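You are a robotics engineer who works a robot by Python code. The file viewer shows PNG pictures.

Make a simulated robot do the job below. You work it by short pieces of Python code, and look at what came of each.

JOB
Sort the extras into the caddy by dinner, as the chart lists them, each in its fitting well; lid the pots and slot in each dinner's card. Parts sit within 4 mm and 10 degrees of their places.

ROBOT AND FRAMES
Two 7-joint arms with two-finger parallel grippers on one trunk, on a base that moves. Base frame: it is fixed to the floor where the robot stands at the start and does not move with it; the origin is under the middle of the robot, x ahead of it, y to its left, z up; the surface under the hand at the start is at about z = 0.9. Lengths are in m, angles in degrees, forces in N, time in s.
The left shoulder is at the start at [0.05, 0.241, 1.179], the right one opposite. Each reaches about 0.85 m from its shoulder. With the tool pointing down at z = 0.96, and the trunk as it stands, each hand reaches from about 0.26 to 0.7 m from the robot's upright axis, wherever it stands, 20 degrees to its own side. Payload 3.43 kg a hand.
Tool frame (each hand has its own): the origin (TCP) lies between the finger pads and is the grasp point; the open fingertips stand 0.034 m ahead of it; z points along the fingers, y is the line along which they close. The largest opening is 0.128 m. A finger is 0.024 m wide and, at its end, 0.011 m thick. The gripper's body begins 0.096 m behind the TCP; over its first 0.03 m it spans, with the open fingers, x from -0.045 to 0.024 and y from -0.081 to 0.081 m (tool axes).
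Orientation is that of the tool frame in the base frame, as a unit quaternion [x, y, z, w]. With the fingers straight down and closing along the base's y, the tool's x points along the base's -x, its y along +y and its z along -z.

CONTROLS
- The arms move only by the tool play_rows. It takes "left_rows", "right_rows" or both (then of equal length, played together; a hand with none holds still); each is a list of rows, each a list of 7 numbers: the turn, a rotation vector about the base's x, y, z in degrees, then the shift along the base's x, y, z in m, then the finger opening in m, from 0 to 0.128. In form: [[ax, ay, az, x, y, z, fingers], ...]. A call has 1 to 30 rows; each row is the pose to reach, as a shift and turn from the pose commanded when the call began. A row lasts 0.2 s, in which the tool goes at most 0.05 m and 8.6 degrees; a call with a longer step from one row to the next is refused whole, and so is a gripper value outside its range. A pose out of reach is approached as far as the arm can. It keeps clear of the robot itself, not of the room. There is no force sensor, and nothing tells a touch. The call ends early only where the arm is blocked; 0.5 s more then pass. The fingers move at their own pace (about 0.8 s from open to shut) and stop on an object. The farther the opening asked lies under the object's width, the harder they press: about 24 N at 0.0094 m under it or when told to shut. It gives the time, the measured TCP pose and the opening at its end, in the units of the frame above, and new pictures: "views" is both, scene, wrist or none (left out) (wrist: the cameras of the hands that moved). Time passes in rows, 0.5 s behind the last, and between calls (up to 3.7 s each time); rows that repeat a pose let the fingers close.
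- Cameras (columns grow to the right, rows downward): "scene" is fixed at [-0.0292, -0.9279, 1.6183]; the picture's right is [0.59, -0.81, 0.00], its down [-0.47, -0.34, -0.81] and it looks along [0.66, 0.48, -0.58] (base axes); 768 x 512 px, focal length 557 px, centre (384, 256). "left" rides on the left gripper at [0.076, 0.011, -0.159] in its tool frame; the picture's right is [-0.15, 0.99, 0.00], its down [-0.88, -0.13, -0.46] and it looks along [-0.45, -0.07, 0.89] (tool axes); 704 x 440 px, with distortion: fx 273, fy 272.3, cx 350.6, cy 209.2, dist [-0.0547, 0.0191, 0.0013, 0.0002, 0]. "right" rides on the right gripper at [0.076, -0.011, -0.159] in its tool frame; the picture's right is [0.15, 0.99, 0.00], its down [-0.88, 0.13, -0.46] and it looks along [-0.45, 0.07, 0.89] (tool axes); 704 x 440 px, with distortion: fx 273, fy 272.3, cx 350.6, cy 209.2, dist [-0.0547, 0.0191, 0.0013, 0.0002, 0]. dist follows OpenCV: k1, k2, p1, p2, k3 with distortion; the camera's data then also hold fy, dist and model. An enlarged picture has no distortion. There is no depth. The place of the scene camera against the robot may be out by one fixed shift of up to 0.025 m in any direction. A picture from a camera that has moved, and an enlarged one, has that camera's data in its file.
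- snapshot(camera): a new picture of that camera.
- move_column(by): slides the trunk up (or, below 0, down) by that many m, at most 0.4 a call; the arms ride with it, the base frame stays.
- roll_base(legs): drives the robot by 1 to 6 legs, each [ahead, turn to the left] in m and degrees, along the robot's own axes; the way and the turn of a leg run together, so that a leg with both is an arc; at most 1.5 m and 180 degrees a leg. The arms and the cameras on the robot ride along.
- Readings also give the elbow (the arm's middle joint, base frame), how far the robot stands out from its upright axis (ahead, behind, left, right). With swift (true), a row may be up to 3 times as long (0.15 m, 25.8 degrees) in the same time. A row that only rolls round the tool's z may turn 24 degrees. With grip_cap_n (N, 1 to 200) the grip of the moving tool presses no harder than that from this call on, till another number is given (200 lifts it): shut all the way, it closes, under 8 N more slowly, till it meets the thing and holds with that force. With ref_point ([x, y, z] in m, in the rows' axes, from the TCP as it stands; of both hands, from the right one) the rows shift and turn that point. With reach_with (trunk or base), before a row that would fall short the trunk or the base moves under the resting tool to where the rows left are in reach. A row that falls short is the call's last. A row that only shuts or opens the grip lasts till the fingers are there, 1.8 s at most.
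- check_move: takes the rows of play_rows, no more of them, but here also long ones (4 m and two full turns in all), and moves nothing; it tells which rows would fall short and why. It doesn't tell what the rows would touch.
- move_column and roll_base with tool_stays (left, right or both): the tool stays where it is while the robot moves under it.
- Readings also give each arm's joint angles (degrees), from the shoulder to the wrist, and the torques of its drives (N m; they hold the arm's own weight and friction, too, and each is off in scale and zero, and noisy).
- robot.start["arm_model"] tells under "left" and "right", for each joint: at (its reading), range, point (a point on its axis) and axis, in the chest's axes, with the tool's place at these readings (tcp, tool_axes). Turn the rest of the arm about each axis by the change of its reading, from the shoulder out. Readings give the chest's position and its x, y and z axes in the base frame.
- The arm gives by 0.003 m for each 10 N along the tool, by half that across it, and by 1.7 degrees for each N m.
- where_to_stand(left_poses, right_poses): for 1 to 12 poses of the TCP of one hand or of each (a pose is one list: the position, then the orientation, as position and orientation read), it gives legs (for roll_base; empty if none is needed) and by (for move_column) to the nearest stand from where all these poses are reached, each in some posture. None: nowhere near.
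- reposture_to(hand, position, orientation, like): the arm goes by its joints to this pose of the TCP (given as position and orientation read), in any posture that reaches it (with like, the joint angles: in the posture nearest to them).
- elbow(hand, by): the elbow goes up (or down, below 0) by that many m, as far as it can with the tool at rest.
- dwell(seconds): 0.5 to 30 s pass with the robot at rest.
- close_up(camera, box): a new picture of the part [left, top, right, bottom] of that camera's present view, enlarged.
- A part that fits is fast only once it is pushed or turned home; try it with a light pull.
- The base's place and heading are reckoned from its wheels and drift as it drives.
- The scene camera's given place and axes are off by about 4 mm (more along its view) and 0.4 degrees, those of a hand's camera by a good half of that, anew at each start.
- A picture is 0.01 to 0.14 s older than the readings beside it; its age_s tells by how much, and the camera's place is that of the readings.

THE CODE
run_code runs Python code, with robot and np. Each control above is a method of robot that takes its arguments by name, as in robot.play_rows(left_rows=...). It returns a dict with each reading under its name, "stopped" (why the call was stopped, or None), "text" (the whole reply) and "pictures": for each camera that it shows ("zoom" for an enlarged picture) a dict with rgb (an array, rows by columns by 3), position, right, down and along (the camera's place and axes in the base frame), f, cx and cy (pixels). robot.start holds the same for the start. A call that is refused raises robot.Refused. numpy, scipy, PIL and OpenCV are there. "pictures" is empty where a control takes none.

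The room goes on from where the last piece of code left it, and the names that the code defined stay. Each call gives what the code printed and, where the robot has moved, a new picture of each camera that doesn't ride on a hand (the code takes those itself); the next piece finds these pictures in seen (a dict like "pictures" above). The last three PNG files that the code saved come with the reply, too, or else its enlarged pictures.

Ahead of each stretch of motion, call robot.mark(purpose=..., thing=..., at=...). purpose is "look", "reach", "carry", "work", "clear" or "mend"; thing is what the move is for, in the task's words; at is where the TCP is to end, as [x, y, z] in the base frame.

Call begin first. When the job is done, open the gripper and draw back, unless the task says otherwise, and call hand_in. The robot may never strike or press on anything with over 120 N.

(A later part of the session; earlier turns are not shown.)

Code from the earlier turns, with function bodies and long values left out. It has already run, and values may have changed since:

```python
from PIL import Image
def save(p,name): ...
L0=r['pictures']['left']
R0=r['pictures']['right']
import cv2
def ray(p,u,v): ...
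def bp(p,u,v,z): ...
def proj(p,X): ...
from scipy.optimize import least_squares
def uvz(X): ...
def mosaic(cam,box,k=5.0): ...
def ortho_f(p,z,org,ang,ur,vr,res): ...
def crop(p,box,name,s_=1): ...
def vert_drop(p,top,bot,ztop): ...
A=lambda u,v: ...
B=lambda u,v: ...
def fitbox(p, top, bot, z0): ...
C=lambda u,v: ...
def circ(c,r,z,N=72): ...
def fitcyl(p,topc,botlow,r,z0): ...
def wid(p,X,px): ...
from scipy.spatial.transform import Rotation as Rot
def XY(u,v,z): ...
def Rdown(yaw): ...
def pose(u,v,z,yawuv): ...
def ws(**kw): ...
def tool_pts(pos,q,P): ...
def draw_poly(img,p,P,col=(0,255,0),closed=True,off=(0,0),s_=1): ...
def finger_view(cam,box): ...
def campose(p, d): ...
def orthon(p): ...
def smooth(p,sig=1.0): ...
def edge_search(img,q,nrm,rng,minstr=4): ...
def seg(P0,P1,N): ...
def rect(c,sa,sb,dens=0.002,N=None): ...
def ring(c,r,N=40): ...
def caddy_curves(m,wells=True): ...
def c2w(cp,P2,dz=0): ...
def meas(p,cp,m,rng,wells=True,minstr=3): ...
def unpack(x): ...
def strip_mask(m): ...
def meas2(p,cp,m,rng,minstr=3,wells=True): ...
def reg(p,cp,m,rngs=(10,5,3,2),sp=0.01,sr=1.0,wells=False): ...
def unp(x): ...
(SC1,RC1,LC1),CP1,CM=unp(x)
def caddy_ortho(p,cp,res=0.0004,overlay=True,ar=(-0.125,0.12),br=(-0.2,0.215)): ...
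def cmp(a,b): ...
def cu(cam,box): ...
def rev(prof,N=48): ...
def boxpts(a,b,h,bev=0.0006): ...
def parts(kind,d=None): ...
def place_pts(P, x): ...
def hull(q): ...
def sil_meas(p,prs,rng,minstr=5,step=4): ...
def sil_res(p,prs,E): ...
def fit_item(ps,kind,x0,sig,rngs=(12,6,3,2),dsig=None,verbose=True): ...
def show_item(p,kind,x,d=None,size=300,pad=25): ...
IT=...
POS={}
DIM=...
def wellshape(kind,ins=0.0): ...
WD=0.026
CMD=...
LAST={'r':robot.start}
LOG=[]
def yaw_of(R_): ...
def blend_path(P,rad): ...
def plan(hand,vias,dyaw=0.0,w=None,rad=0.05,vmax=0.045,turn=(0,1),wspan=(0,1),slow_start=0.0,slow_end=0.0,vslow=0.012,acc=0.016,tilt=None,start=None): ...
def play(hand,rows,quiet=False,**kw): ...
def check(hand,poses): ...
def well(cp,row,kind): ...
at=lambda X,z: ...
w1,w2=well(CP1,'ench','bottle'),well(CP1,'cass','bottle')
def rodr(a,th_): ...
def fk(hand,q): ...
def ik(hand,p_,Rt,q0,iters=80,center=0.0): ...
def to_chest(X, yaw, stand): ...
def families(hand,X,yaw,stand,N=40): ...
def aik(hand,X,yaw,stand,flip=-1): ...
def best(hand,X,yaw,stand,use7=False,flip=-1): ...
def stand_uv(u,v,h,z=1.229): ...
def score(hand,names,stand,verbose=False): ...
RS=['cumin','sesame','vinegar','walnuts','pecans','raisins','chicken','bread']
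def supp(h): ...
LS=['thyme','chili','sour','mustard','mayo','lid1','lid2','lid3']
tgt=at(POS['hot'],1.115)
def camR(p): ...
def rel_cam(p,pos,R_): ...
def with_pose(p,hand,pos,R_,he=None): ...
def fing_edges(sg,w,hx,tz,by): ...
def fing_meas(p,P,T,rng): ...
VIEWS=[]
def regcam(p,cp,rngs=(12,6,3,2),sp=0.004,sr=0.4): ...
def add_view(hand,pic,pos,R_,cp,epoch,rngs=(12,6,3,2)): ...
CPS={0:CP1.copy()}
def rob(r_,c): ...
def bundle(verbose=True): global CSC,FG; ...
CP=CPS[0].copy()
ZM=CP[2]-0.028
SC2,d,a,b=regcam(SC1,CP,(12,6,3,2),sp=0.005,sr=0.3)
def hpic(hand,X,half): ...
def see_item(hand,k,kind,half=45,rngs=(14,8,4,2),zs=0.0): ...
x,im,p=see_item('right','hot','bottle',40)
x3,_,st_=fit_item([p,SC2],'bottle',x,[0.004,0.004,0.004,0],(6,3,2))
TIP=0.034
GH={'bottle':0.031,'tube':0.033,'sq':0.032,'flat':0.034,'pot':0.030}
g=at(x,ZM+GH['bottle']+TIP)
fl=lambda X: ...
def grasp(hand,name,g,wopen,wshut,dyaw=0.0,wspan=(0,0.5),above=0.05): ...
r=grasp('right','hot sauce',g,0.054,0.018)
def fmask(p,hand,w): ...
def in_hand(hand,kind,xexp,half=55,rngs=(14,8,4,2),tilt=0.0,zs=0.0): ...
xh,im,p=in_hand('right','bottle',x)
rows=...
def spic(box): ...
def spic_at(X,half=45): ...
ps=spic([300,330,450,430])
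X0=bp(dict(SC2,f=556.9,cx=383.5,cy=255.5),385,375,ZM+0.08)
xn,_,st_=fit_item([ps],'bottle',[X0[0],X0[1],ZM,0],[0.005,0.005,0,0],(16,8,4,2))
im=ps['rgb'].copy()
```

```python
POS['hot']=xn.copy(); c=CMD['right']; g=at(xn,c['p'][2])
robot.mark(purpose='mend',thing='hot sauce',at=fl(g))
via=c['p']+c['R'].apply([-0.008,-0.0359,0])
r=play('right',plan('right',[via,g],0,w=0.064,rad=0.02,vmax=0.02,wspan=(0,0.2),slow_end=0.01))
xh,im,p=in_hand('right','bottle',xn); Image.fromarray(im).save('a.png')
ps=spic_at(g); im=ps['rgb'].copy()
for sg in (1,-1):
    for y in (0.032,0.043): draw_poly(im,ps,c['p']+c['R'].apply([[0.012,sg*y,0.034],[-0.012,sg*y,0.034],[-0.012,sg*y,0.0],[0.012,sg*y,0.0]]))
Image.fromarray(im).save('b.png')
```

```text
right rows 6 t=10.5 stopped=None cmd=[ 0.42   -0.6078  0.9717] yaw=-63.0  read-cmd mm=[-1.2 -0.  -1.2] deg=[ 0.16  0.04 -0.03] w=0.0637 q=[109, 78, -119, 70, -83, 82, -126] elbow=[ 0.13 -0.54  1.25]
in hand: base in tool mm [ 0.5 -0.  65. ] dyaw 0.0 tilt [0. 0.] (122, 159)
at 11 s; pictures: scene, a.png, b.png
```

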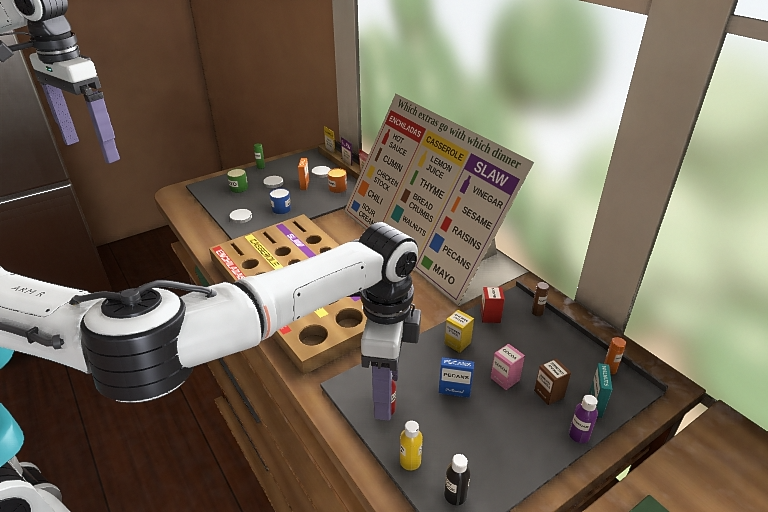

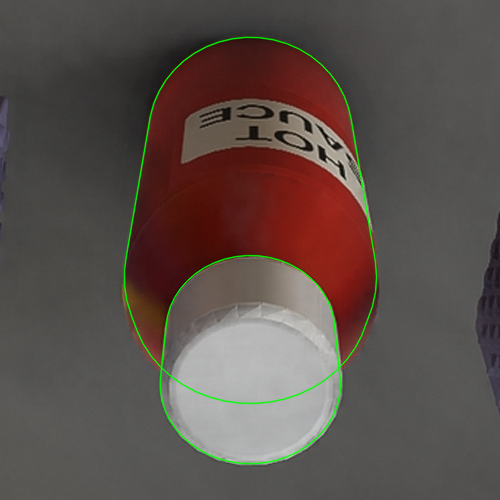

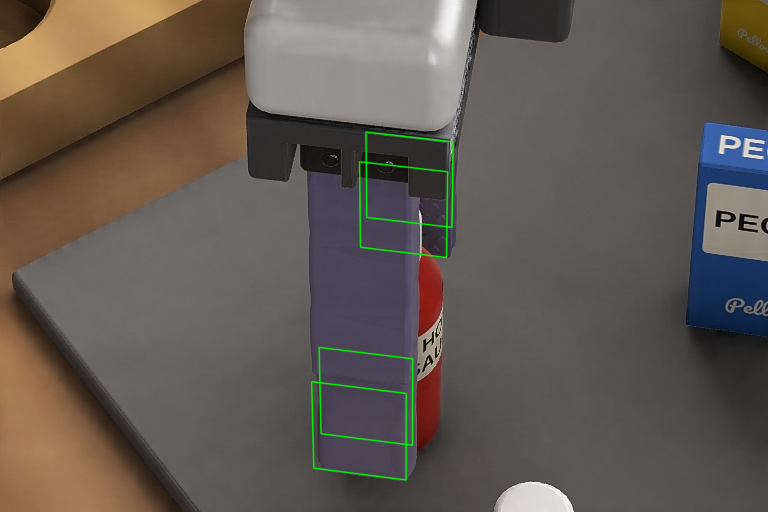

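```python
robot.mark(purpose='reach',thing='hot sauce',at=fl(g))
r=play('right',[[0,0,0,0,0,0,0.018]])
assert r['right_width']>0.025
def carry(hand,name,W,gh,dyaw=0.0,zclear=None,hover=0.018,via=None,turn=(0.15,0.85),tilt=None,off=None):
    c=CMD[hand]; L=gh+TIP; off=np.zeros(3) if off is None else off
    end=at(W,CP[2]+hover+L)+off; zc=max((zclear if zclear else CP[2]+0.035)+L,end[2]+0.012)
    robot.mark(purpose='carry',thing=name,at=fl(at(W,CP[2]-WD+L)+off))
    vs=[at(c['p'],zc)]+[at(v,zc) for v in (via or [])]+[at(end,zc),end]
    return play(hand,plan(hand,vs,dyaw,rad=0.03,turn=turn,slow_start=0.006,tilt=tilt))
w1=well(CP,'ench','bottle')
r=carry('right','hot sauce',w1,GH['bottle'])
def look_caddy(hand,epoch,box=(130,20,580,300),add=True,rngs=(12,6,3,2)):
    c=CMD[hand]; pic=cu(hand,box); p=with_pose(pic,hand,c['p'],c['R'])
    pp,d,a,b=regcam(p,CP,rngs,sp=0.002,sr=0.2)
    if add: add_view(hand,pic,c['p'],c['R'],CP,epoch,rngs)
    print('caddy view: cam corr mm',(d[:3]*1000).round(1),'deg',np.degrees(d[3:]).round(2),'inliers',a,b)
    return p,pp,d
def seen_pt(p,d,X):  # where a caddy-fixed point is in the frame of the commanded pose
    return Rot.from_rotvec(d[3:]).inv().apply(np.asarray(X)-p['position']-d[:3])+p['position']
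p,pp,d=look_caddy('right',0); Wv=seen_pt(p,d,w1); print('well seen - model mm',((Wv-w1)*1000).round(1))
c=CMD['right']; xh,im,ph=in_hand('right','bottle',np.r_[c['p']-[0,0,0.065],0]); print('needed shift mm',((Wv-xh[:3])*1000).round(1))
Image.fromarray(im).save('a.png'); Image.fromarray(caddy_ortho(pp,CP)).save('b.png')
```

```text
right rows 1 t=11.5 stopped=None cmd=[ 0.42   -0.6078  0.9717] yaw=-63.0  read-cmd mm=[-1.3 -0.1 -1.2] deg=[ 0.1  -0.06 -0.03] w=0.0284 q=[109, 78, -119, 70, -83, 82, -126] elbow=[ 0.13 -0.54  1.25]
right rows 14 t=14.9 stopped=None cmd=[ 0.5365 -0.1837  1.0177] yaw=-63.0  read-cmd mm=[-0.1  0.4  1.4] deg=[ 0.1  -0.06 -0.03] w=0.0284 q=[107, 30, -112, 80, -73, 80, -71] elbow=[ 0.32 -0.38  1.3 ]
caddy view: cam corr mm [0.4 0.6 1.7] deg [ 0.11 -0.19 -0.07] inliers 250 282
well seen - model mm [-1.1 -1.  -1.8]
in hand: base in tool mm [ 1.  -0.1 65. ] dyaw 0.0 tilt [0. 0.] (58, 77)
needed shift mm [ -0.6  -1.9 -19.8]
at 15 s; pictures: scene, a.png, b.png
```

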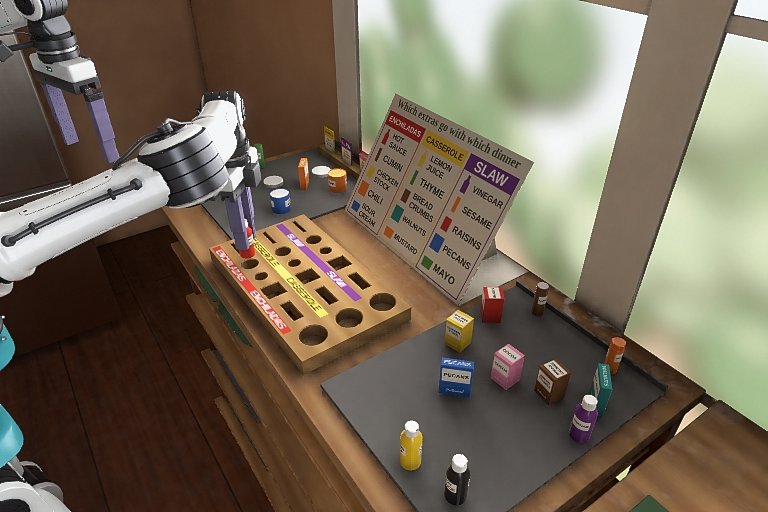

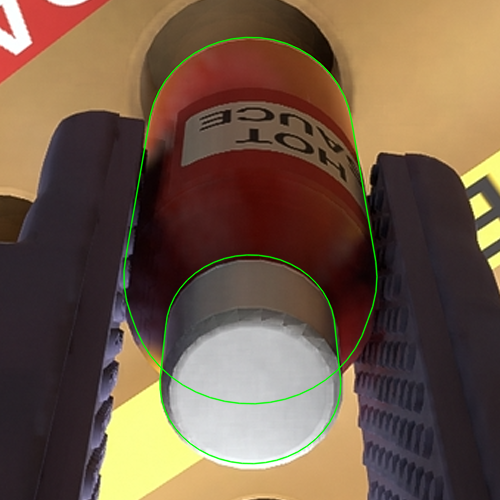

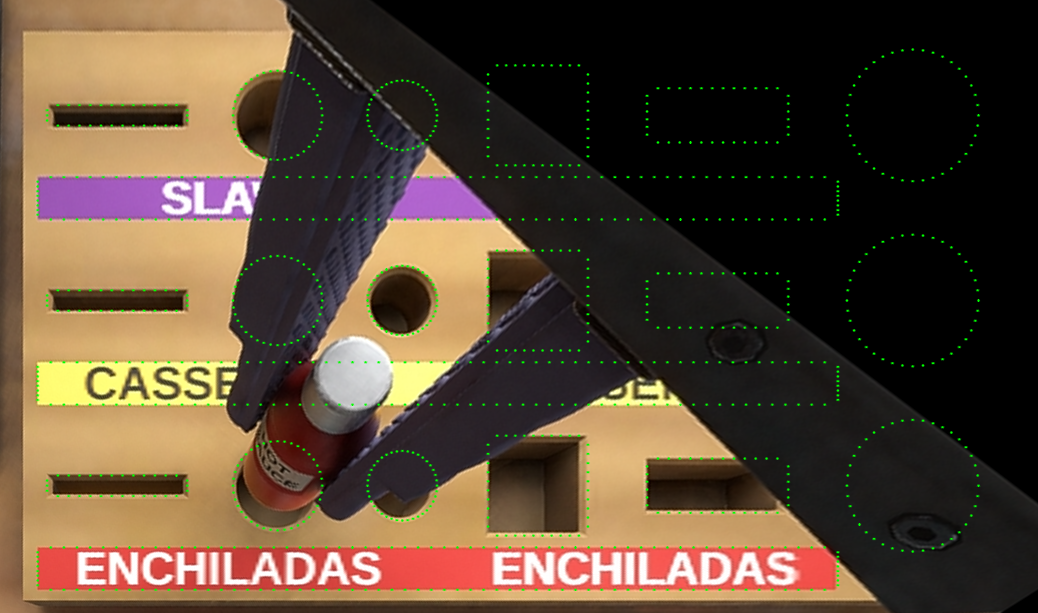

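```python
bundle(); CP=CPS[0].copy(); ZM=CP[2]-0.028; w1=well(CP,'ench','bottle')
SC3,d,a,b=regcam(SC2,CP,(8,4,2),sp=0.005,sr=0.3); print('scene',d[:3].round(4),np.degrees(d[3:]).round(2),a,b); SC2=SC3
p,pp,d=look_caddy('right',0,add=False); Wv=seen_pt(p,d,w1); print('well seen - model mm',((Wv-w1)*1000).round(1))
xh,im,ph=in_hand('right','bottle',np.r_[c['p']-[0,0,0.065],0],zs=0.002); print('needed shift mm',((Wv-xh[:3])*1000).round(1))
ps=spic_at(w1+[0,0,0.03],43); ps['mask']=fmask(ps,'right',0.0284)
xs,_,st_=fit_item([ps,campose(ph,d)],'bottle',xh,[0.003,0.003,0.003,0,0.02,0.02],(8,4,2)); print('two cams: needed',((w1-xs[:3])*1000).round(1),np.degrees(xs[4:]).round(1),st_)
im2=show_item(ps,'bottle',xs,size=500,pad=60)
Image.fromarray(np.hstack([im,im2])).save('a.png'); Image.fromarray(caddy_ortho(pp,CP,0.00025,ar=(-0.125,0.03),br=(-0.11,0.215))).save('b.png')
```

```text
right he mm [ 2.88  0.13 -1.24] deg [-0.08 -0.07  0.22] sd [0.5 0.3 1. ] [0.07 0.1  0.09]
left he mm [-2.37  0.58  1.44] deg [ 0.16 -0.05 -0.1 ] sd [0.4 0.4 1. ] [0.09 0.1  0.1 ]
finger [11.87  0.    0.85] scale 0.0 0.0012 z 0.9343 0.0012
epoch 0 [ 0.5741 -0.3059] -18.07 [0.0005 0.0004]
  view 0 right [ 0.1 -0.  -0.3] [ 0.03 -0.04 -0.01]
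  view 1 left [-0.4 -0.2 -0.1] [-0.03  0.    0.01]
  view 2 right [-0.3 -0.2 -0.4] [-0.03  0.1  -0.02]
  view 3 right [0.6 0.4 0.8] [ 0.05 -0.14 -0.04]
scene [-0.0005 -0.0003 -0.0003] [-0.  0.  0.] 621 677
caddy view: cam corr mm [0.  0.3 0.9] deg [ 0.07 -0.18 -0.04] inliers 249 279
well seen - model mm [-0.7 -0.6 -0.9]
in hand: base in tool mm [ 1.8 -0.1 62.4] dyaw 0.0 tilt [0. 0.] (89, 98)
needed shift mm [ -0.4  -2.4 -21.9]
two cams: needed [ -0.4  -2.1 -20.8] [0.3 0.1] (131, 143)
at 15 s; pictures: a.png, b.png
```

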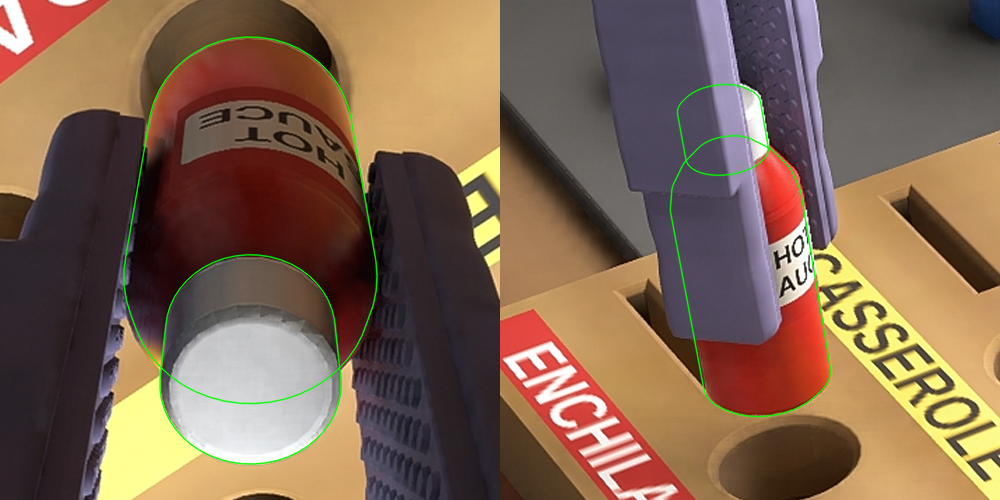

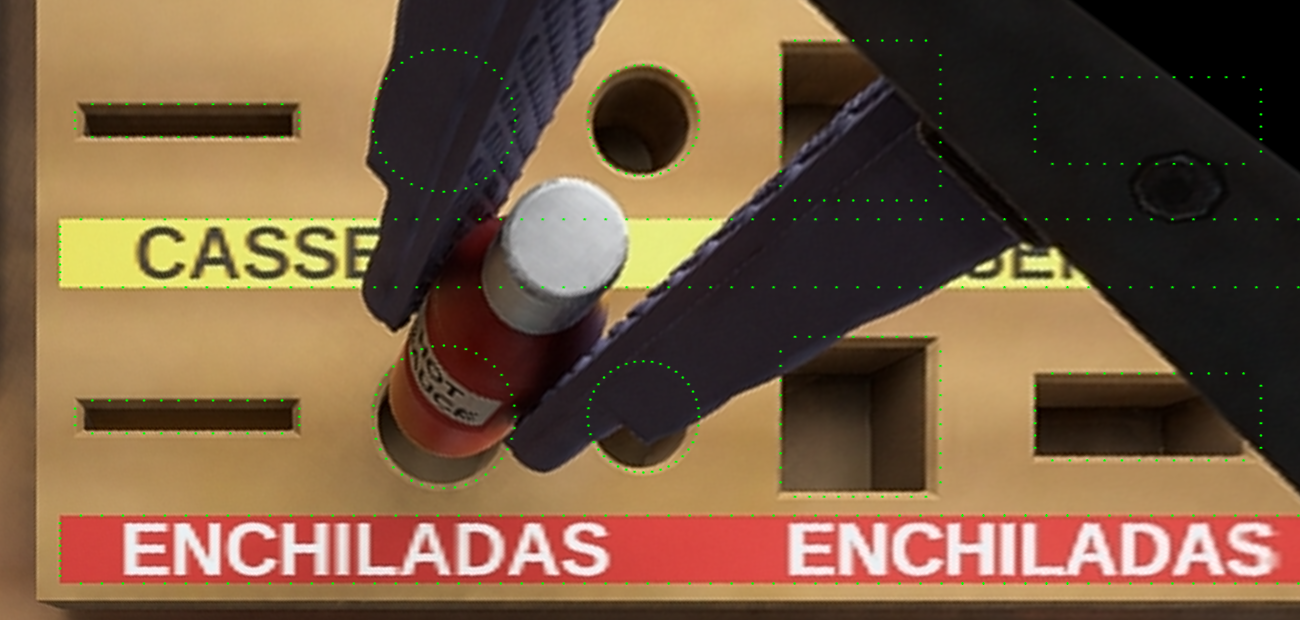

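```python
def insert(hand,name,shift,depth=WD-0.0004,dyaw=0.0,tilt=None):
    c=CMD[hand]; sh=np.asarray(shift,float); end=c['p']+sh-[0,0,depth]
    robot.mark(purpose='carry',thing=name,at=fl(end))
    mid=c['p']+[sh[0],sh[1],sh[2]*0.5]; L=np.linalg.norm(end-c['p'])
    return play(hand,plan(hand,[mid,end],dyaw,rad=0.003,vmax=0.010,turn=(0,max(0.1,-sh[2]*0.5/L)),tilt=tilt))
def release(hand,name,wopen,ztop):
    c=CMD[hand]; end=at(c['p'],ztop+0.014+TIP)
    robot.mark(purpose='clear',thing=name,at=fl(end))
    rows=[[0,0,0,0,0,0,wopen]]+plan(hand,[end],0,vmax=0.035,slow_start=0.004,start=dict(c,w=wopen))
    return play(hand,rows)
def goto(hand,name,end,yaw,w,zc=None,via=None,turn=(0,0.9),tilt=None):
    c=CMD[hand]; robot.mark(purpose='reach',thing=name,at=fl(end)); vs=[np.asarray(v) for v in (via or [])]+[np.asarray(end)]
    return play(hand,plan(hand,vs,yaw-yaw_of(c['R']),w=w,rad=0.08,turn=turn,wspan=(0.05,0.6),tilt=tilt))
r=insert('right','hot sauce',[-0.0004,-0.0022,-0.0208])
p,pp,d=look_caddy('right',0,add=True); Wv=seen_pt(p,d,w1)
xh,im,ph=in_hand('right','bottle',np.r_[c['p']-[0,0,0.0635],0],zs=0.002); print('well - base mm',((Wv-xh[:3])*1000).round(1))
Image.fromarray(im).save('a.png')
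assert 0.022<(Wv-xh[:3])[2]<0.030
r=release('right','hot sauce',0.048,CP[2]-WD+0.08)
r=goto('right','lemon juice',at(POS['lemon'],1.04),-63,0.056)
x,im,p=see_item('right','lemon','bottle',45); Image.fromarray(im).save('b.png')
```

```text
right rows 5 t=16.3 stopped=None cmd=[ 0.5361 -0.1859  0.9713] yaw=-63.0  read-cmd mm=[ 0.7 -0.2  3.7] deg=[ 0.04 -0.16 -0.03] w=0.0284 q=[103, 31, -113, 81, -76, 76, -71] elbow=[ 0.32 -0.38  1.28]
caddy view: cam corr mm [ 0.  -0.1  2.1] deg [ 0.09 -0.17 -0.04] inliers 230 267
in hand: base in tool mm [-5.8  1.3 75. ] dyaw 0.0 tilt [0. 0.] (51, 81)
well - base mm [-4.5  6.4 35.9]
Traceback (most recent call last):
  File "code36", line 19, in <module>
    assert 0.022<(Wv-xh[:3])[2]<0.030
           ^^^^^^^^^^^^^^^^^^^^^^^^^^
AssertionError
at 16 s; pictures: scene, a.png
```

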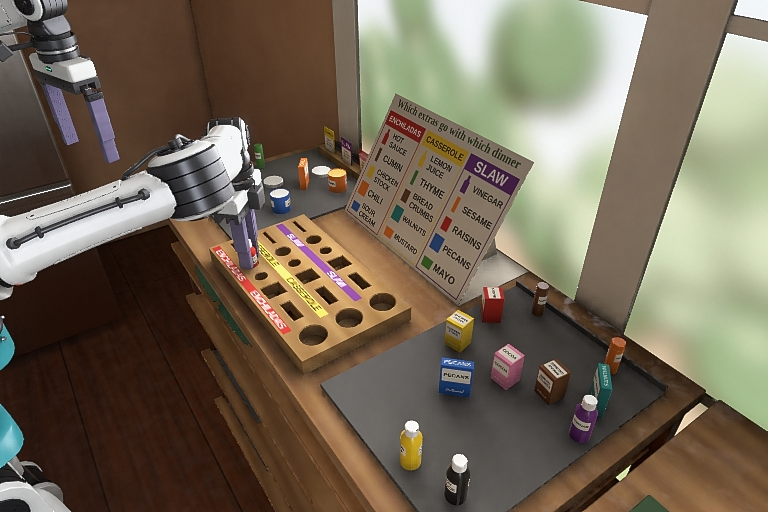

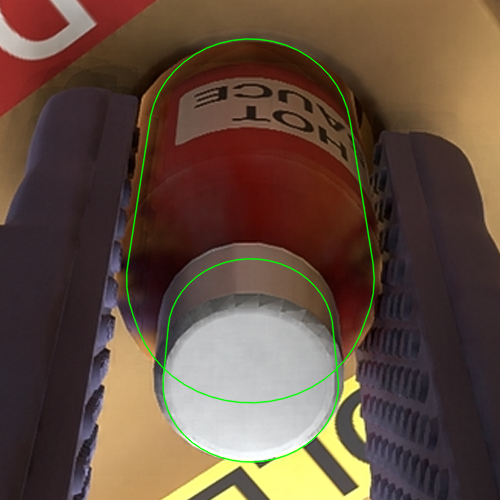

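```python
VIEWS.pop()
WD=0.025
r=release('right','hot sauce',0.048,CP[2]-WD+0.08)
ps=spic_at(w1+[0,0,0.03],43); ps['mask']=fmask(ps,'right',0.048)
ph=hpic('right',w1+[0,0,0.03],50); p,pp,d=look_caddy('right',0,add=False); ph=campose(ph,d)
Image.fromarray(np.hstack([show_item(ps,'bottle',np.r_[w1-[0,0,WD],0],size=440),show_item(ph,'bottle',np.r_[w1-[0,0,WD],0],size=440)])).save('a.png')
r=goto('right','lemon juice',at(POS['lemon'],1.04),-63,0.056)
x,im,p=see_item('right','lemon','bottle',45); Image.fromarray(im).save('b.png')
```

```text
right rows 5 t=18.1 stopped=None cmd=[ 0.5361 -0.1859  1.0373] yaw=-63.0  read-cmd mm=[-0.4 -1.1  1.1] deg=[ 0.04 -0.16 -0.03] w=0.0478 q=[109, 31, -112, 81, -72, 82, -72] elbow=[ 0.31 -0.38  1.31]
caddy view: cam corr mm [-1.2 -1.1 -2.5] deg [-0.01 -0.26 -0.06] inliers 277 319
right rows 15 t=21.5 stopped=None cmd=[ 0.3663 -0.6895  1.04  ] yaw=-63.0  read-cmd mm=[ 0.2 -1.9 -0.4] deg=[0.16 0.04 0.17] w=0.0567 q=[115, 83, -111, 59, -90, 96, -142] elbow=[ 0.1  -0.55  1.25]
lemon seen [ 0.3658 -0.6891  0.9067] yaw 0.0 diff mm [-0.5  0.4  0. ] 0.0 (88, 110)
at 22 s; pictures: scene, a.png, b.png
```

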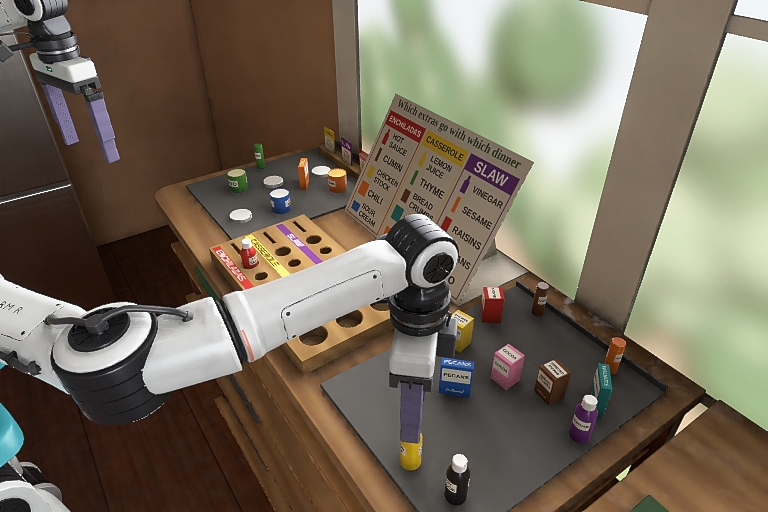

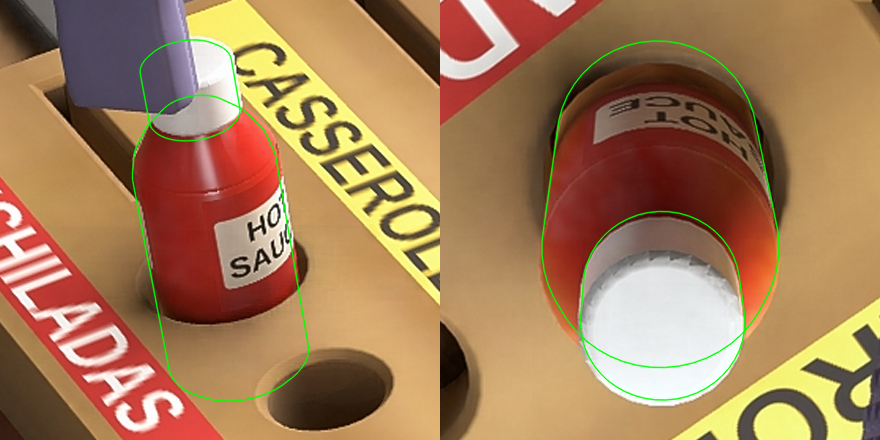

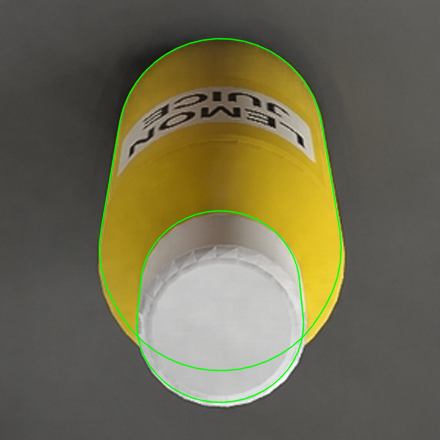

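```python
WD=0.0245; DIM['bottle'][1]=0.0805; ZM=CP[2]-0.0275
POS['lemon']=x; g=at(x,ZM+GH['bottle']+TIP)
r=grasp('right','lemon juice',g,0.056,0.018)
assert r['right_width']>0.025
w2=well(CP,'cass','bottle')
r=carry('right','lemon juice',w2,GH['bottle'],via=[XY(0.645,-0.30,0)],zclear=CP[2]+0.04)
def align(hand,kind,W,gh,epoch,yaw=0.0,half=55,tilt=0.0,box=(130,20,580,300),off=None):
    c=CMD[hand]; p,pp,d=look_caddy(hand,epoch,box=box); Wv=seen_pt(p,d,W)
    x0=c['p']-[0,0,gh+TIP]-(0 if off is None else off)
    xh,im,ph=in_hand(hand,kind,np.r_[x0,yaw],half=half,zs=0.001,tilt=tilt); sh=Wv-xh[:3]
    dy=np.degrees(CP[3]-d[5]-xh[3]); dy=(dy+45)%90-45
    print('well seen-model mm',((Wv-W)*1000).round(1),'needed shift mm',(sh*1000).round(1),'yaw %.1f'%dy if kind in('sq','flat','card') else '')
    a=((W-CP[:3])@[np.cos(CP[3]),np.sin(CP[3]),0]); b=((W-CP[:3])@[-np.sin(CP[3]),np.cos(CP[3]),0])
    o=caddy_ortho(pp,CP,0.0004,ar=(a-0.1,a+0.1),br=(b-0.13,b+0.13))[:500]
    Image.fromarray(np.hstack([im,o])).save('a.png'); return sh,dy
sh,dy=align('right','bottle',w2,GH['bottle'],0)
```

```text
right rows 6 t=23.7 stopped=None cmd=[ 0.3658 -0.6891  0.9718] yaw=-63.0  read-cmd mm=[ 0.1 -0.6 -1. ] deg=[-0.04  0.16  0.23] w=0.0284 q=[106, 84, -114, 60, -85, 84, -142] elbow=[ 0.1  -0.55  1.24]
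right rows 17 t=27.5 stopped=None cmd=[ 0.6064 -0.2069  1.0173] yaw=-63.0  read-cmd mm=[ 0.2  1.3 -1.4] deg=[-0.04  0.16  0.23] w=0.0284 q=[99, 23, -105, 56, -77, 85, -86] elbow=[ 0.34 -0.35  1.27]
caddy view: cam corr mm [-0.1  0.5 -1.9] deg [0.06 0.22 0.15] inliers 315 334
in hand: base in tool mm [-0.3  0.1 62.3] dyaw 0.0 tilt [0. 0.] (80, 96)
well seen-model mm [ 0.8 -0.9  2.2] needed shift mm [  0.6  -0.6 -18.5]
at 28 s; pictures: scene, a.png
```

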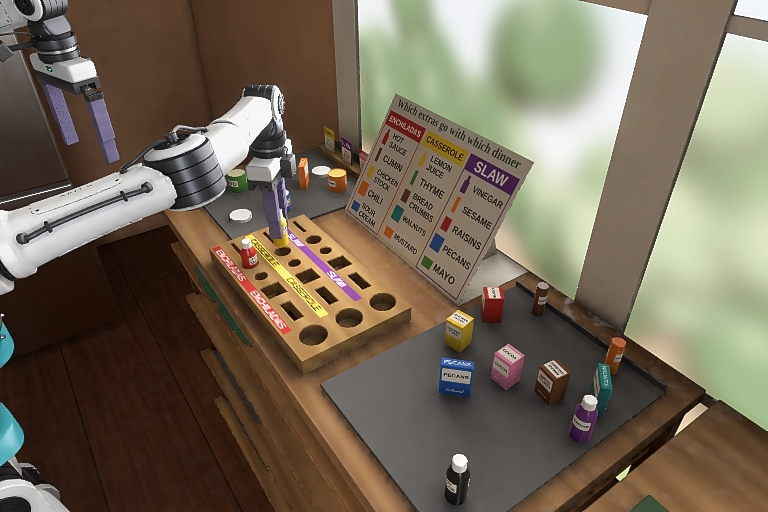

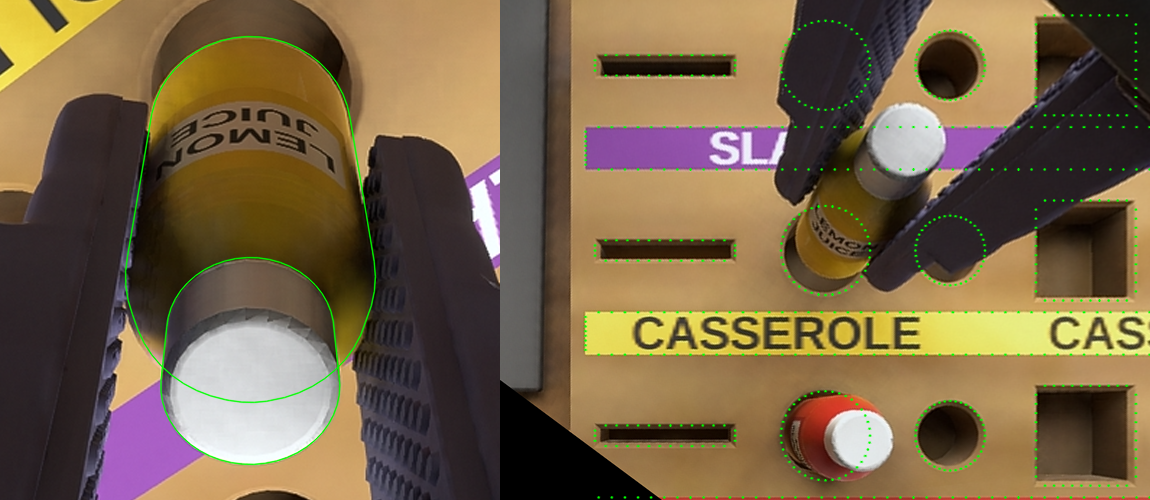

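```python
r=insert('right','lemon juice',[sh[0],sh[1],-0.0178],depth=WD-0.0004)
assert abs(LOG[-1][3][2])<0.005
r=release('right','lemon juice',0.048,CP[2]-WD+0.0805)
ps=spic([0,290,200,512]); save(ps,'a.png'); KS=ps
pl=with_pose(cu('left',[150,0,400,156]),'left',CMD['left']['p'],CMD['left']['R']); save(pl,'b.png')
save(robot.snapshot(camera='right')['pictures']['right'],'c.png')
```

```text
right rows 5 t=29.1 stopped=None cmd=[ 0.6071 -0.2075  0.9754] yaw=-63.0  read-cmd mm=[-0.9  1.  -2. ] deg=[0.22 0.14 0.33] w=0.0284 q=[95, 23, -106, 55, -78, 81, -86] elbow=[ 0.34 -0.34  1.25]
right rows 5 t=30.8 stopped=None cmd=[ 0.6071 -0.2075  1.0383] yaw=-63.0  read-cmd mm=[ 0.2 -1.2  0.6] deg=[0.22 0.14 0.33] w=0.0485 q=[101, 23, -105, 55, -75, 87, -87] elbow=[ 0.34 -0.34  1.29]
at 31 s; pictures: scene, a.png, b.png, c.png
```

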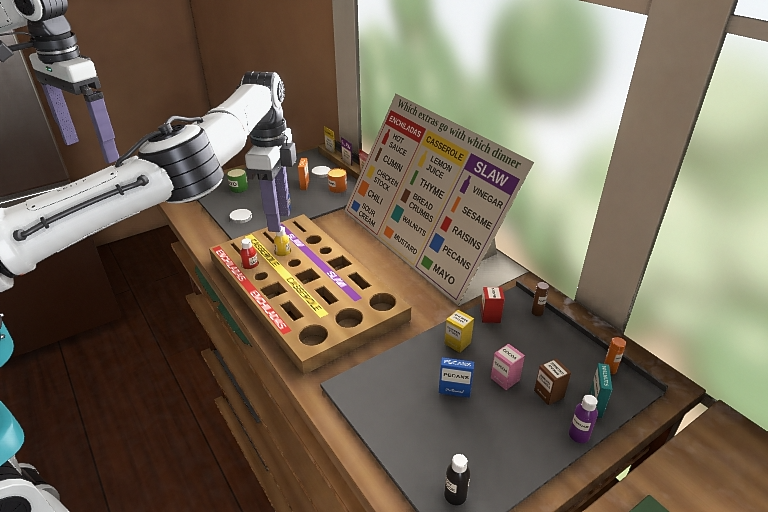

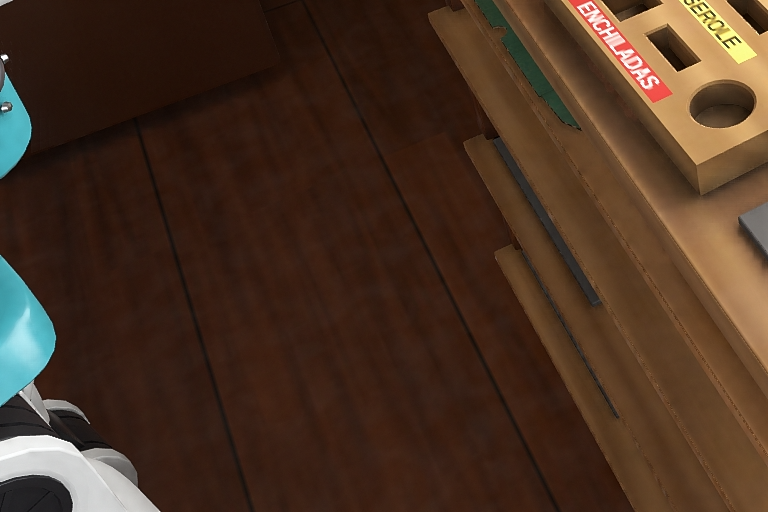

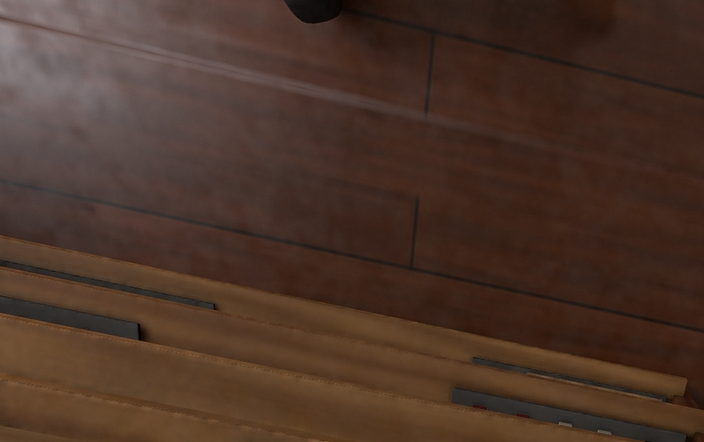

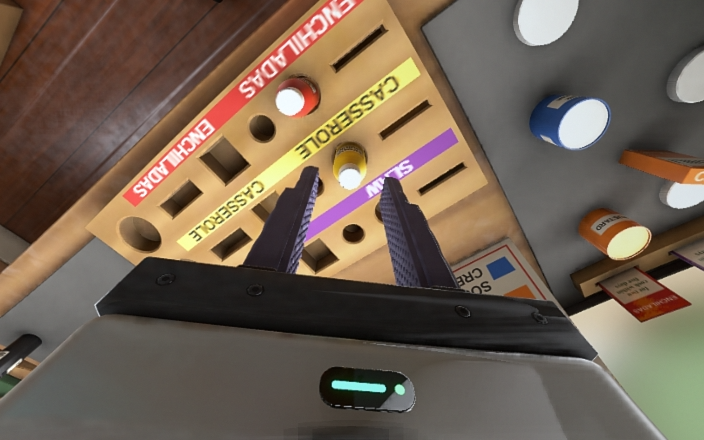

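```python
print('tire',bp(pl,315,22,0.1).round(3))
for q in [(55,345),(31,130),(88,415),(137,478)]:
    o,d=ray(KS,*q); print(q,[(o+d*(y-o[1])/d[1]).round(3).tolist() for y in (-0.18,-0.08,0.08,0.18)])
c=CMD['right']; p,pp,dreg=look_caddy('right',0,box=(80,0,520,280),add=True)
pa=campose(with_pose(cu('right',[480,0,704,150]),'right',c['p'],c['R']),dreg); pb=campose(with_pose(cu('right',[500,130,704,340]),'right',c['p'],c['R']),dreg)
SL=[spic([215,130,345,235]),spic([290,110,400,200])]
POS['mayo']=np.r_[bp(dict(SC2,f=556.9,cx=383.5,cy=255.5),236.5,174,ZM+0.046)[:2],ZM,0]; POS['lid3']=np.r_[bp(dict(SC2,f=556.9,cx=383.5,cy=255.5),240.5,214,ZM+0.01)[:2],ZM,0]
IT['mayo']=('pot',);IT['lid3']=('lid',); ims=[]
for k in ('mayo','lid3','sour','lid1','chili','mustard','lid2','thyme'):
    kind=IT[k][0]; x0=POS[k].copy(); x0[2]=ZM
    x,dd,st_=fit_item([SL[0 if k not in('mustard','lid2') else 1]],kind,x0,[0.004,0.004,0,0.05 if kind=='flat' else 0],(12,6,3,2)); POS[k]=x
    s_=''
    if k not in('mayo','thyme'):
        x2,dd,st2=fit_item([SL[0 if k not in('mustard','lid2') else 1],pa if k in('lid3','sour','lid1') else pb],kind,x,[0.004,0.004,0.003,0.05 if kind=='flat' else 0],(8,4,2),dsig=[0.001,0.001,0]); s_=(x2[:3].round(4),dd.round(4),st2)
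    print(k,x[:3].round(4),uvz(x[:3])[:2],st_,s_); ims.append(show_item(SL[0 if k not in('mustard','lid2') else 1],kind,x,size=220))
Image.fromarray(np.vstack([np.hstack(ims[:4]),np.hstack(ims[4:])])).save('a.png'); save(pb,'b.png'); save(SL[1],'c.png')
```

```text
tire [ 0.082 -0.199  0.1  ]
(55, 345) [[0.065, -0.18, 0.881], [0.078, -0.08, 0.786], [0.099, 0.08, 0.632], [0.112, 0.18, 0.536]]
(31, 130) [[0.112, -0.18, 1.043], [0.131, -0.08, 0.969], [0.162, 0.08, 0.849], [0.181, 0.18, 0.775]]
(88, 415) [[0.06, -0.18, 0.808], [0.072, -0.08, 0.703], [0.092, 0.08, 0.534], [0.104, 0.18, 0.428]]
(137, 478) [[0.064, -0.18, 0.723], [0.077, -0.08, 0.606], [0.098, 0.08, 0.419], [0.111, 0.18, 0.302]]
caddy view: cam corr mm [ 0.7 -0.5 -0.2] deg [0.14 0.17 0.24] inliers 363 383
mayo [0.7655 0.1073 0.9068] [0.6949 0.3387] (63, 71) 
lid3 [ 0.6732 -0.001   0.9068] [0.6405 0.207 ] (70, 72) (array([ 0.6727, -0.0019,  0.9073]), array([0.0253, 0.0103, 0.    ]), (165, 167))
sour [ 0.756  -0.0468  0.9068] [0.7335 0.1891] (22, 34) (array([ 0.7537, -0.0525,  0.9078]), array([0.0208, 0.0476, 0.    ]), (81, 137))
lid1 [0.8452 0.0553 0.9068] [0.7868 0.3137] (16, 22) (array([0.8484, 0.0594, 0.9059]), array([0.0273, 0.0103, 0.    ]), (24, 43))
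chili [ 0.8793 -0.016   0.9068] [0.8412 0.2565] (85, 93) (array([ 0.8781, -0.0172,  0.9073]), array([0.0492, 0.0653, 0.016 ]), (164, 179))
mustard [ 0.9165 -0.0971  0.9068] [0.9016 0.1908] (83, 103) (array([ 0.9147, -0.0985,  0.9079]), array([0.023 , 0.0448, 0.    ]), (133, 198))
lid2 [ 0.9545 -0.0067  0.9068] [0.9099 0.2886] (61, 64) (array([ 0.9489, -0.0104,  0.9093]), array([0.0238, 0.0114, 0.    ]), (97, 123))
thyme [0.8799 0.1535 0.9068] [0.7894 0.4179] (11, 13)
at 31 s; pictures: a.png, b.png, c.png
```

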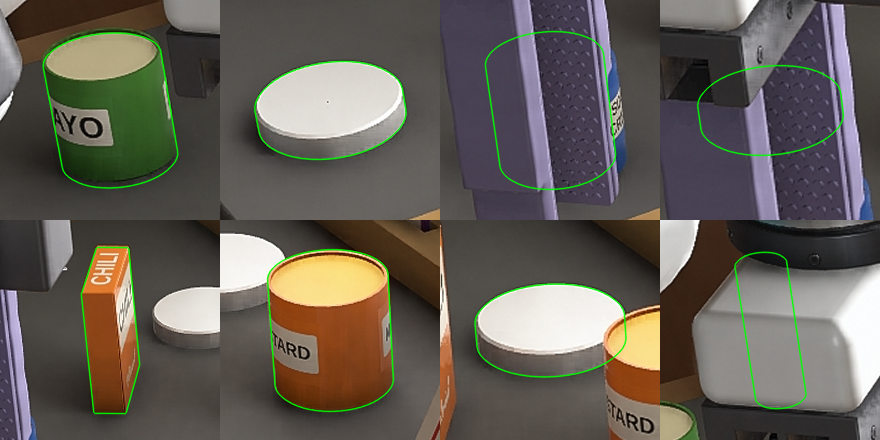

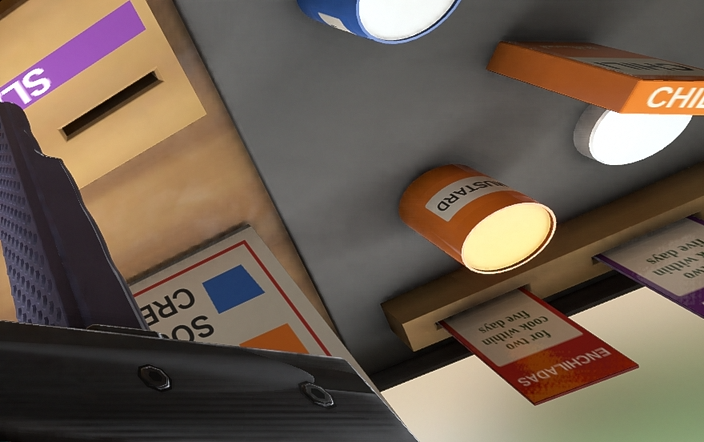

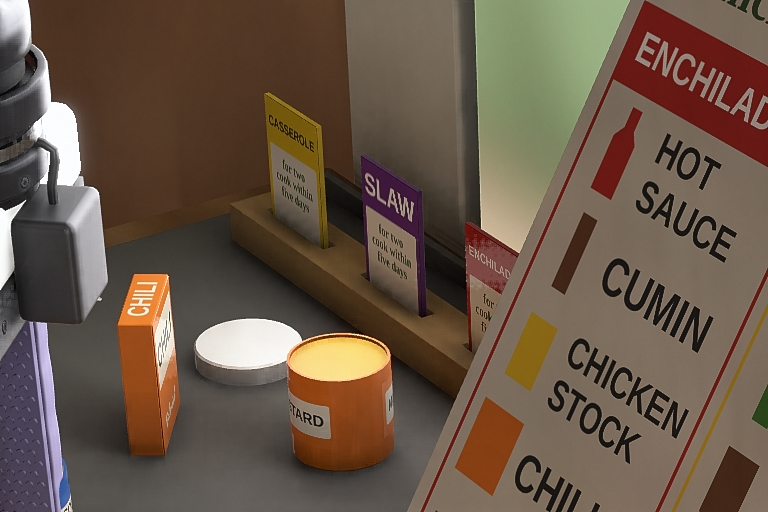

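```python
for k,x0 in (('sour',[0.7553,-0.0525]),('lid1',[0.837,0.057]),('thyme',[0.884,0.153])):
    POS[k],_,st_=fit_item([SC2],IT[k][0],[*x0,ZM,0],[0.004,0.004,0,0],(12,6,3,2)); print(k,POS[k].round(4),st_)
S2=dict(SC2,f=556.9,cx=383.5,cy=255.5)
print([uvz(bp(S2,*q,0.895))[:2].tolist() for q in [(230,305),(300,410),(262,352)]])
M=XY(0.298,-0.12,0); hM=-18.0; ch=np.degrees(np.arctan2(M[1],M[0])); h1=2*ch-hM; dl=np.radians(hM-h1); arc=np.linalg.norm(M)*(dl/2)/np.sin(dl/2)
print(M,h1,arc,np.degrees(dl))
S_M=(M[0],M[1],hM,1.229)
pc,_=to_chest(at(POS['chicken'],1.09),0,S_M); pc=pc+[0,0,1.229]; ywc=np.degrees(POS['chicken'][3])-90
print(pc,ywc-hM)
c=CMD['right']; robot.mark(purpose='reach',thing='chicken stock',at=fl(at(POS['chicken'],1.09)))
r=play('right',plan('right',[pc],ywc-hM-yaw_of(c['R']),w=0.058))
before={h:(np.array(r[h+'_position']),CMD[h]['p'].copy(),CMD[h]['R']) for h in CMD}
r=robot.roll_base(legs=[[0.0,float(h1)],[float(arc),float(np.degrees(dl))]]); print(r['text']); LAST['r']=r
save(robot.snapshot(camera='right')['pictures']['right'],'a.png'); save(robot.snapshot(camera='left')['pictures']['left'],'b.png')
```

```text
sour [ 0.7542 -0.0552  0.9068  0.    ] (69, 80)
lid1 [0.8394 0.0582 0.9068 0.    ] (64, 65)
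thyme [0.8873 0.1552 0.9068 0.    ] (67, 74)
[[0.4956, -0.0609], [0.4823, -0.3633], [0.4899, -0.2127]]
[ 0.2463328  -0.20621385  0.        ] -61.867770082126086 0.3292366806966716 43.867770082126086
[ 0.47663061 -0.28637002  1.09      ] -78.07842940771941
right rows 7 t=33.0 stopped=None cmd=[ 0.4766 -0.2864  1.09  ] yaw=-78.1  read-cmd mm=[0.8 0.2 0.1] deg=[-0.03  0.32  0.1 ] w=0.0575 q=[115, 51, -107, 95, -74, 92, -60] elbow=[ 0.24 -0.47  1.31]
clock: 42.0
left_position: [0.5925, -0.3105, 1.1786]
left_orientation: [0.256, 0.967, 0.001, 0.001]
left_width: 0.1279
left_joint angles: [109.0, 26.1, -80.7, 93.3, 108.7, -106.0, 71.4]
left_joint torques: [14.38, -0.37, 6.69, -1.21, 0.22, 0.05, -0.25]
left_elbow: [0.6301, -0.0253, 1.3241]
right_position: [0.4429, -0.6632, 1.0896]
right_orientation: [0.808, 0.589, 0.001, -0.001]
right_width: 0.0575
right_joint angles: [115.2, 51.6, -107.0, 95.5, -74.3, 91.6, -60.1]
right_joint torques: [12.52, -2.72, 5.68, -0.64, -0.13, -0.07, 0.06]
right_elbow: [0.1467, -0.7076, 1.3141]
trunk travel left (down, up): [-0.401, 0.0]
robot x, y, heading: [0.1722, -0.1736, -29.8]
stands out: [0.545, 0.28, 0.423, 0.541]
chest position: [0.1718, -0.1789, 1.2302]
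chest axes: [[0.8678, -0.4969, 0.0], [0.4969, 0.8678, 0.0], [0.0, 0.0, 1.0]]
stopped in leg 2: the robot was blocked (the scanner: something stands in the base's way); the commanded pose is now the measured one
at 42 s; pictures: scene, a.png, b.png
```

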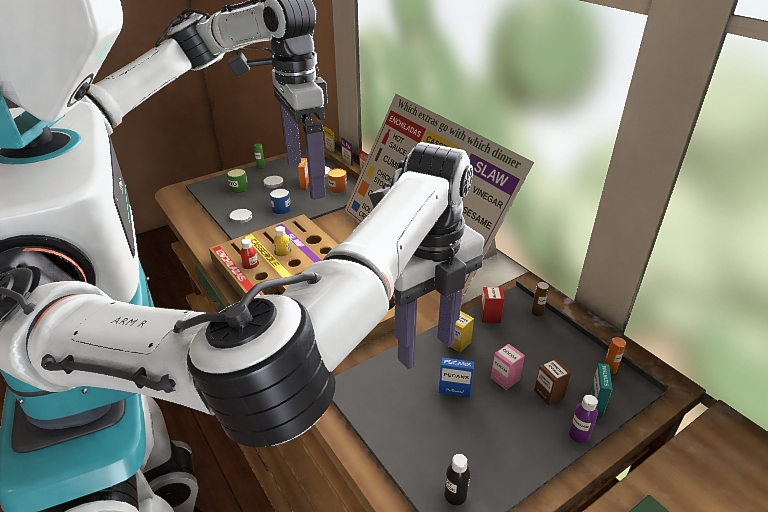

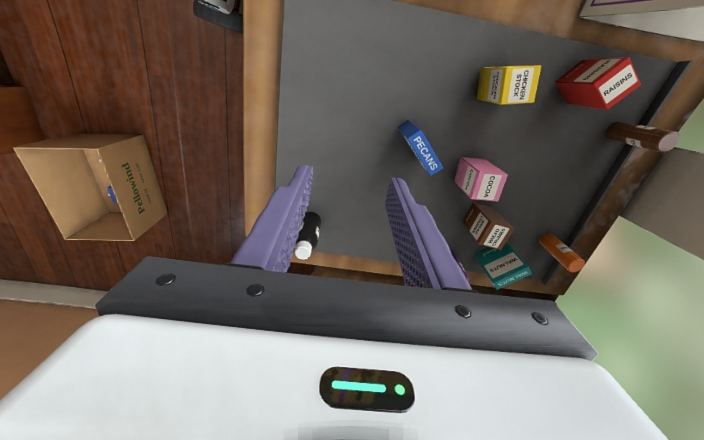

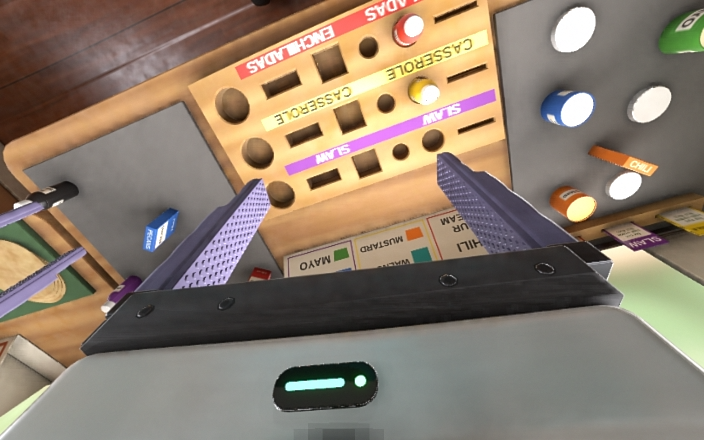

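```python
def sync(r):
    LAST['r']=r
    for h in CMD:
        yw=yaw_of(Rot.from_quat(r[h+'_orientation'])); Rm=Rot.from_quat(r[h+'_orientation'])
        tl=np.degrees(np.arccos(-Rm.apply([0,0,1])[2]))
        CMD[h]['p']=np.array(r[h+'_position'],float); CMD[h]['R']=Rdown(yw) if tl<1 else Rm
def reframe(cp_new,epoch):
    global CP,SC2
    dth=cp_new[3]-CP[3]; Rz=Rot.from_euler('z',dth); o0=np.r_[CP[:2],0]; o1=np.r_[cp_new[:2],0]
    f=lambda X: Rz.apply(np.asarray(X)[:3]-o0)+o1
    for k in POS: POS[k]=np.r_[f(POS[k]),POS[k][3]+dth]
    q=dict(SC2); q['position']=f(SC2['position'])
    for k in('right','down','along'): q[k]=Rz.apply(SC2[k])
    SC2=q; print('reframe mm',((o1-o0)*1000).round(1),'deg %.2f'%np.degrees(dth)); CP=np.r_[cp_new[:2],CP[2],cp_new[3]]; CPS[epoch]=CP.copy()
def find_caddy(hand,box,wide=0.016):
    c=CMD[hand]; p=with_pose(cu(hand,box),hand,c['p'],c['R'])
    ar,br=(-0.125,0.12),(-0.2,0.215); res=0.001
    T=ortho_f(SC2,CP[2],CP[:2],np.degrees(CP[3]),ar,br,res); best_=None
    def feat(im): im=im.astype(np.float32); return np.dstack([im[...,0]-im[...,1],im[...,1]-im[...,2],im.mean(2)*0.5])
    for da in np.arange(-3,3.1,0.5):
        I=ortho_f(p,CP[2],CP[:2],np.degrees(CP[3])+da,(ar[0]-0.04,ar[1]+0.04),(br[0]-0.04,br[1]+0.04),res)
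        s_=cv2.matchTemplate(feat(I),feat(T),cv2.TM_CCOEFF_NORMED); _,mx,_,loc=cv2.minMaxLoc(s_)
        if best_ is None or mx>best_[0]: best_=(mx,da,0.04-loc[1]*res,0.04-loc[0]*res)
    mx,da,a,b=best_; yaw=CP[3]+np.radians(da); cp=np.r_[c2w(np.r_[CP[:3],yaw],[[a,b]])[0],yaw]
    for rng in (8,4,2,2):
        e,nr,ok=meas2(p,cp,CM,rng,5,True); P=caddy_curves(CM)[0]
        s=least_squares(lambda y:((proj(p,c2w(y,P))-e)*nr).sum(1)[ok],cp,loss='cauchy',f_scale=max(0.5,rng/6),x_scale=1e-3); cp=s.x
    print('match %.2f'%mx,'cp',cp[:3].round(4),np.degrees(cp[3]).round(2),(np.abs(s.fun)<1).sum(),ok.sum()); return cp,p
sync(r)
cp,p=find_caddy('left',[180,0,520,215]); Image.fromarray(caddy_ortho(p,cp)).save('a.png'); reframe(cp,1)
def cuv(X): # caddy-fixed coordinates on the old u,v grid
    d=np.asarray(X)[:2]-CP[:2]; return np.array([0.6405+d@[np.cos(CP[3]),np.sin(CP[3])],-0.1135+d@[-np.sin(CP[3]),np.cos(CP[3])]])
def W_(u,v,z=0): return at(c2w(CP,[[u-0.6405,v+0.1135]])[0],z)
for k in ('c_cass','c_slaw','c_ench'): POS[k][2]=ZM
bx,by,bh=r['robot x, y, heading']; print('base uv',cuv([bx,by]),bh-np.degrees(CP[3]))
CP1=CP
for h in (-35,-30,-25,-20,-15,15,20,25,30,35):
    S_=(bx,by,np.degrees(CP[3])+h,1.229)
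    if h>0: print(h,'R %.0f %s %s %.2f %.3f'%score('right',[k for k in RS if k not in('sesame','cumin')],S_),{k:round(float(best('right',at(POS[k],1.0),-18,S_)[1]),3) for k in('sesame','cumin','walnuts')})
    else: print(h,'L %.0f %s %s %.2f %.3f'%score('left',LS,S_),{k:round(float(best('left',at(POS[k],0.95),-18,S_)[1]),3) for k in('lid2','mustard','thyme')})
```

```text
match 0.78 cp [ 0.5799 -0.3023  0.935 ] -17.3 317 319
reframe mm [5.8 3.6 0. ] deg 0.77
base uv [ 0.21294002 -0.11187035] -12.495528308598754
-35 L -2 mayo pick 1.05 0.417 {'lid2': 0.568, 'mustard': 0.528, 'thyme': 0.545}
-30 L 1 mayo pick 1.05 0.419 {'lid2': 0.577, 'mustard': 0.539, 'thyme': 0.547}
-25 L 3 lid3 pick 1.05 0.310 {'lid2': 0.587, 'mustard': 0.553, 'thyme': 0.552}
-20 L 7 lid3 pick 1.05 0.322 {'lid2': 0.6, 'mustard': 0.568, 'thyme': 0.559}
-15 L -99 lid2 pick 0.97 0.613 {'lid2': 0.614, 'mustard': 0.585, 'thyme': 0.568}
15 R -99 walnuts pick 0.97 0.615 {'sesame': 0.671, 'cumin': 0.635, 'walnuts': 0.615}
20 R 7 pecans pick 1.05 0.395 {'sesame': 0.658, 'cumin': 0.618, 'walnuts': 0.604}
25 R 5 pecans pick 1.05 0.385 {'sesame': 0.648, 'cumin': 0.603, 'walnuts': 0.595}
30 R 3 pecans pick 1.05 0.377 {'sesame': 0.639, 'cumin': 0.59, 'walnuts': 0.589}
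35 R 0 pecans pick 1.05 0.372 {'sesame': 0.633, 'cumin': 0.579, 'walnuts': 0.585}
at 42 s; pictures: a.png
```

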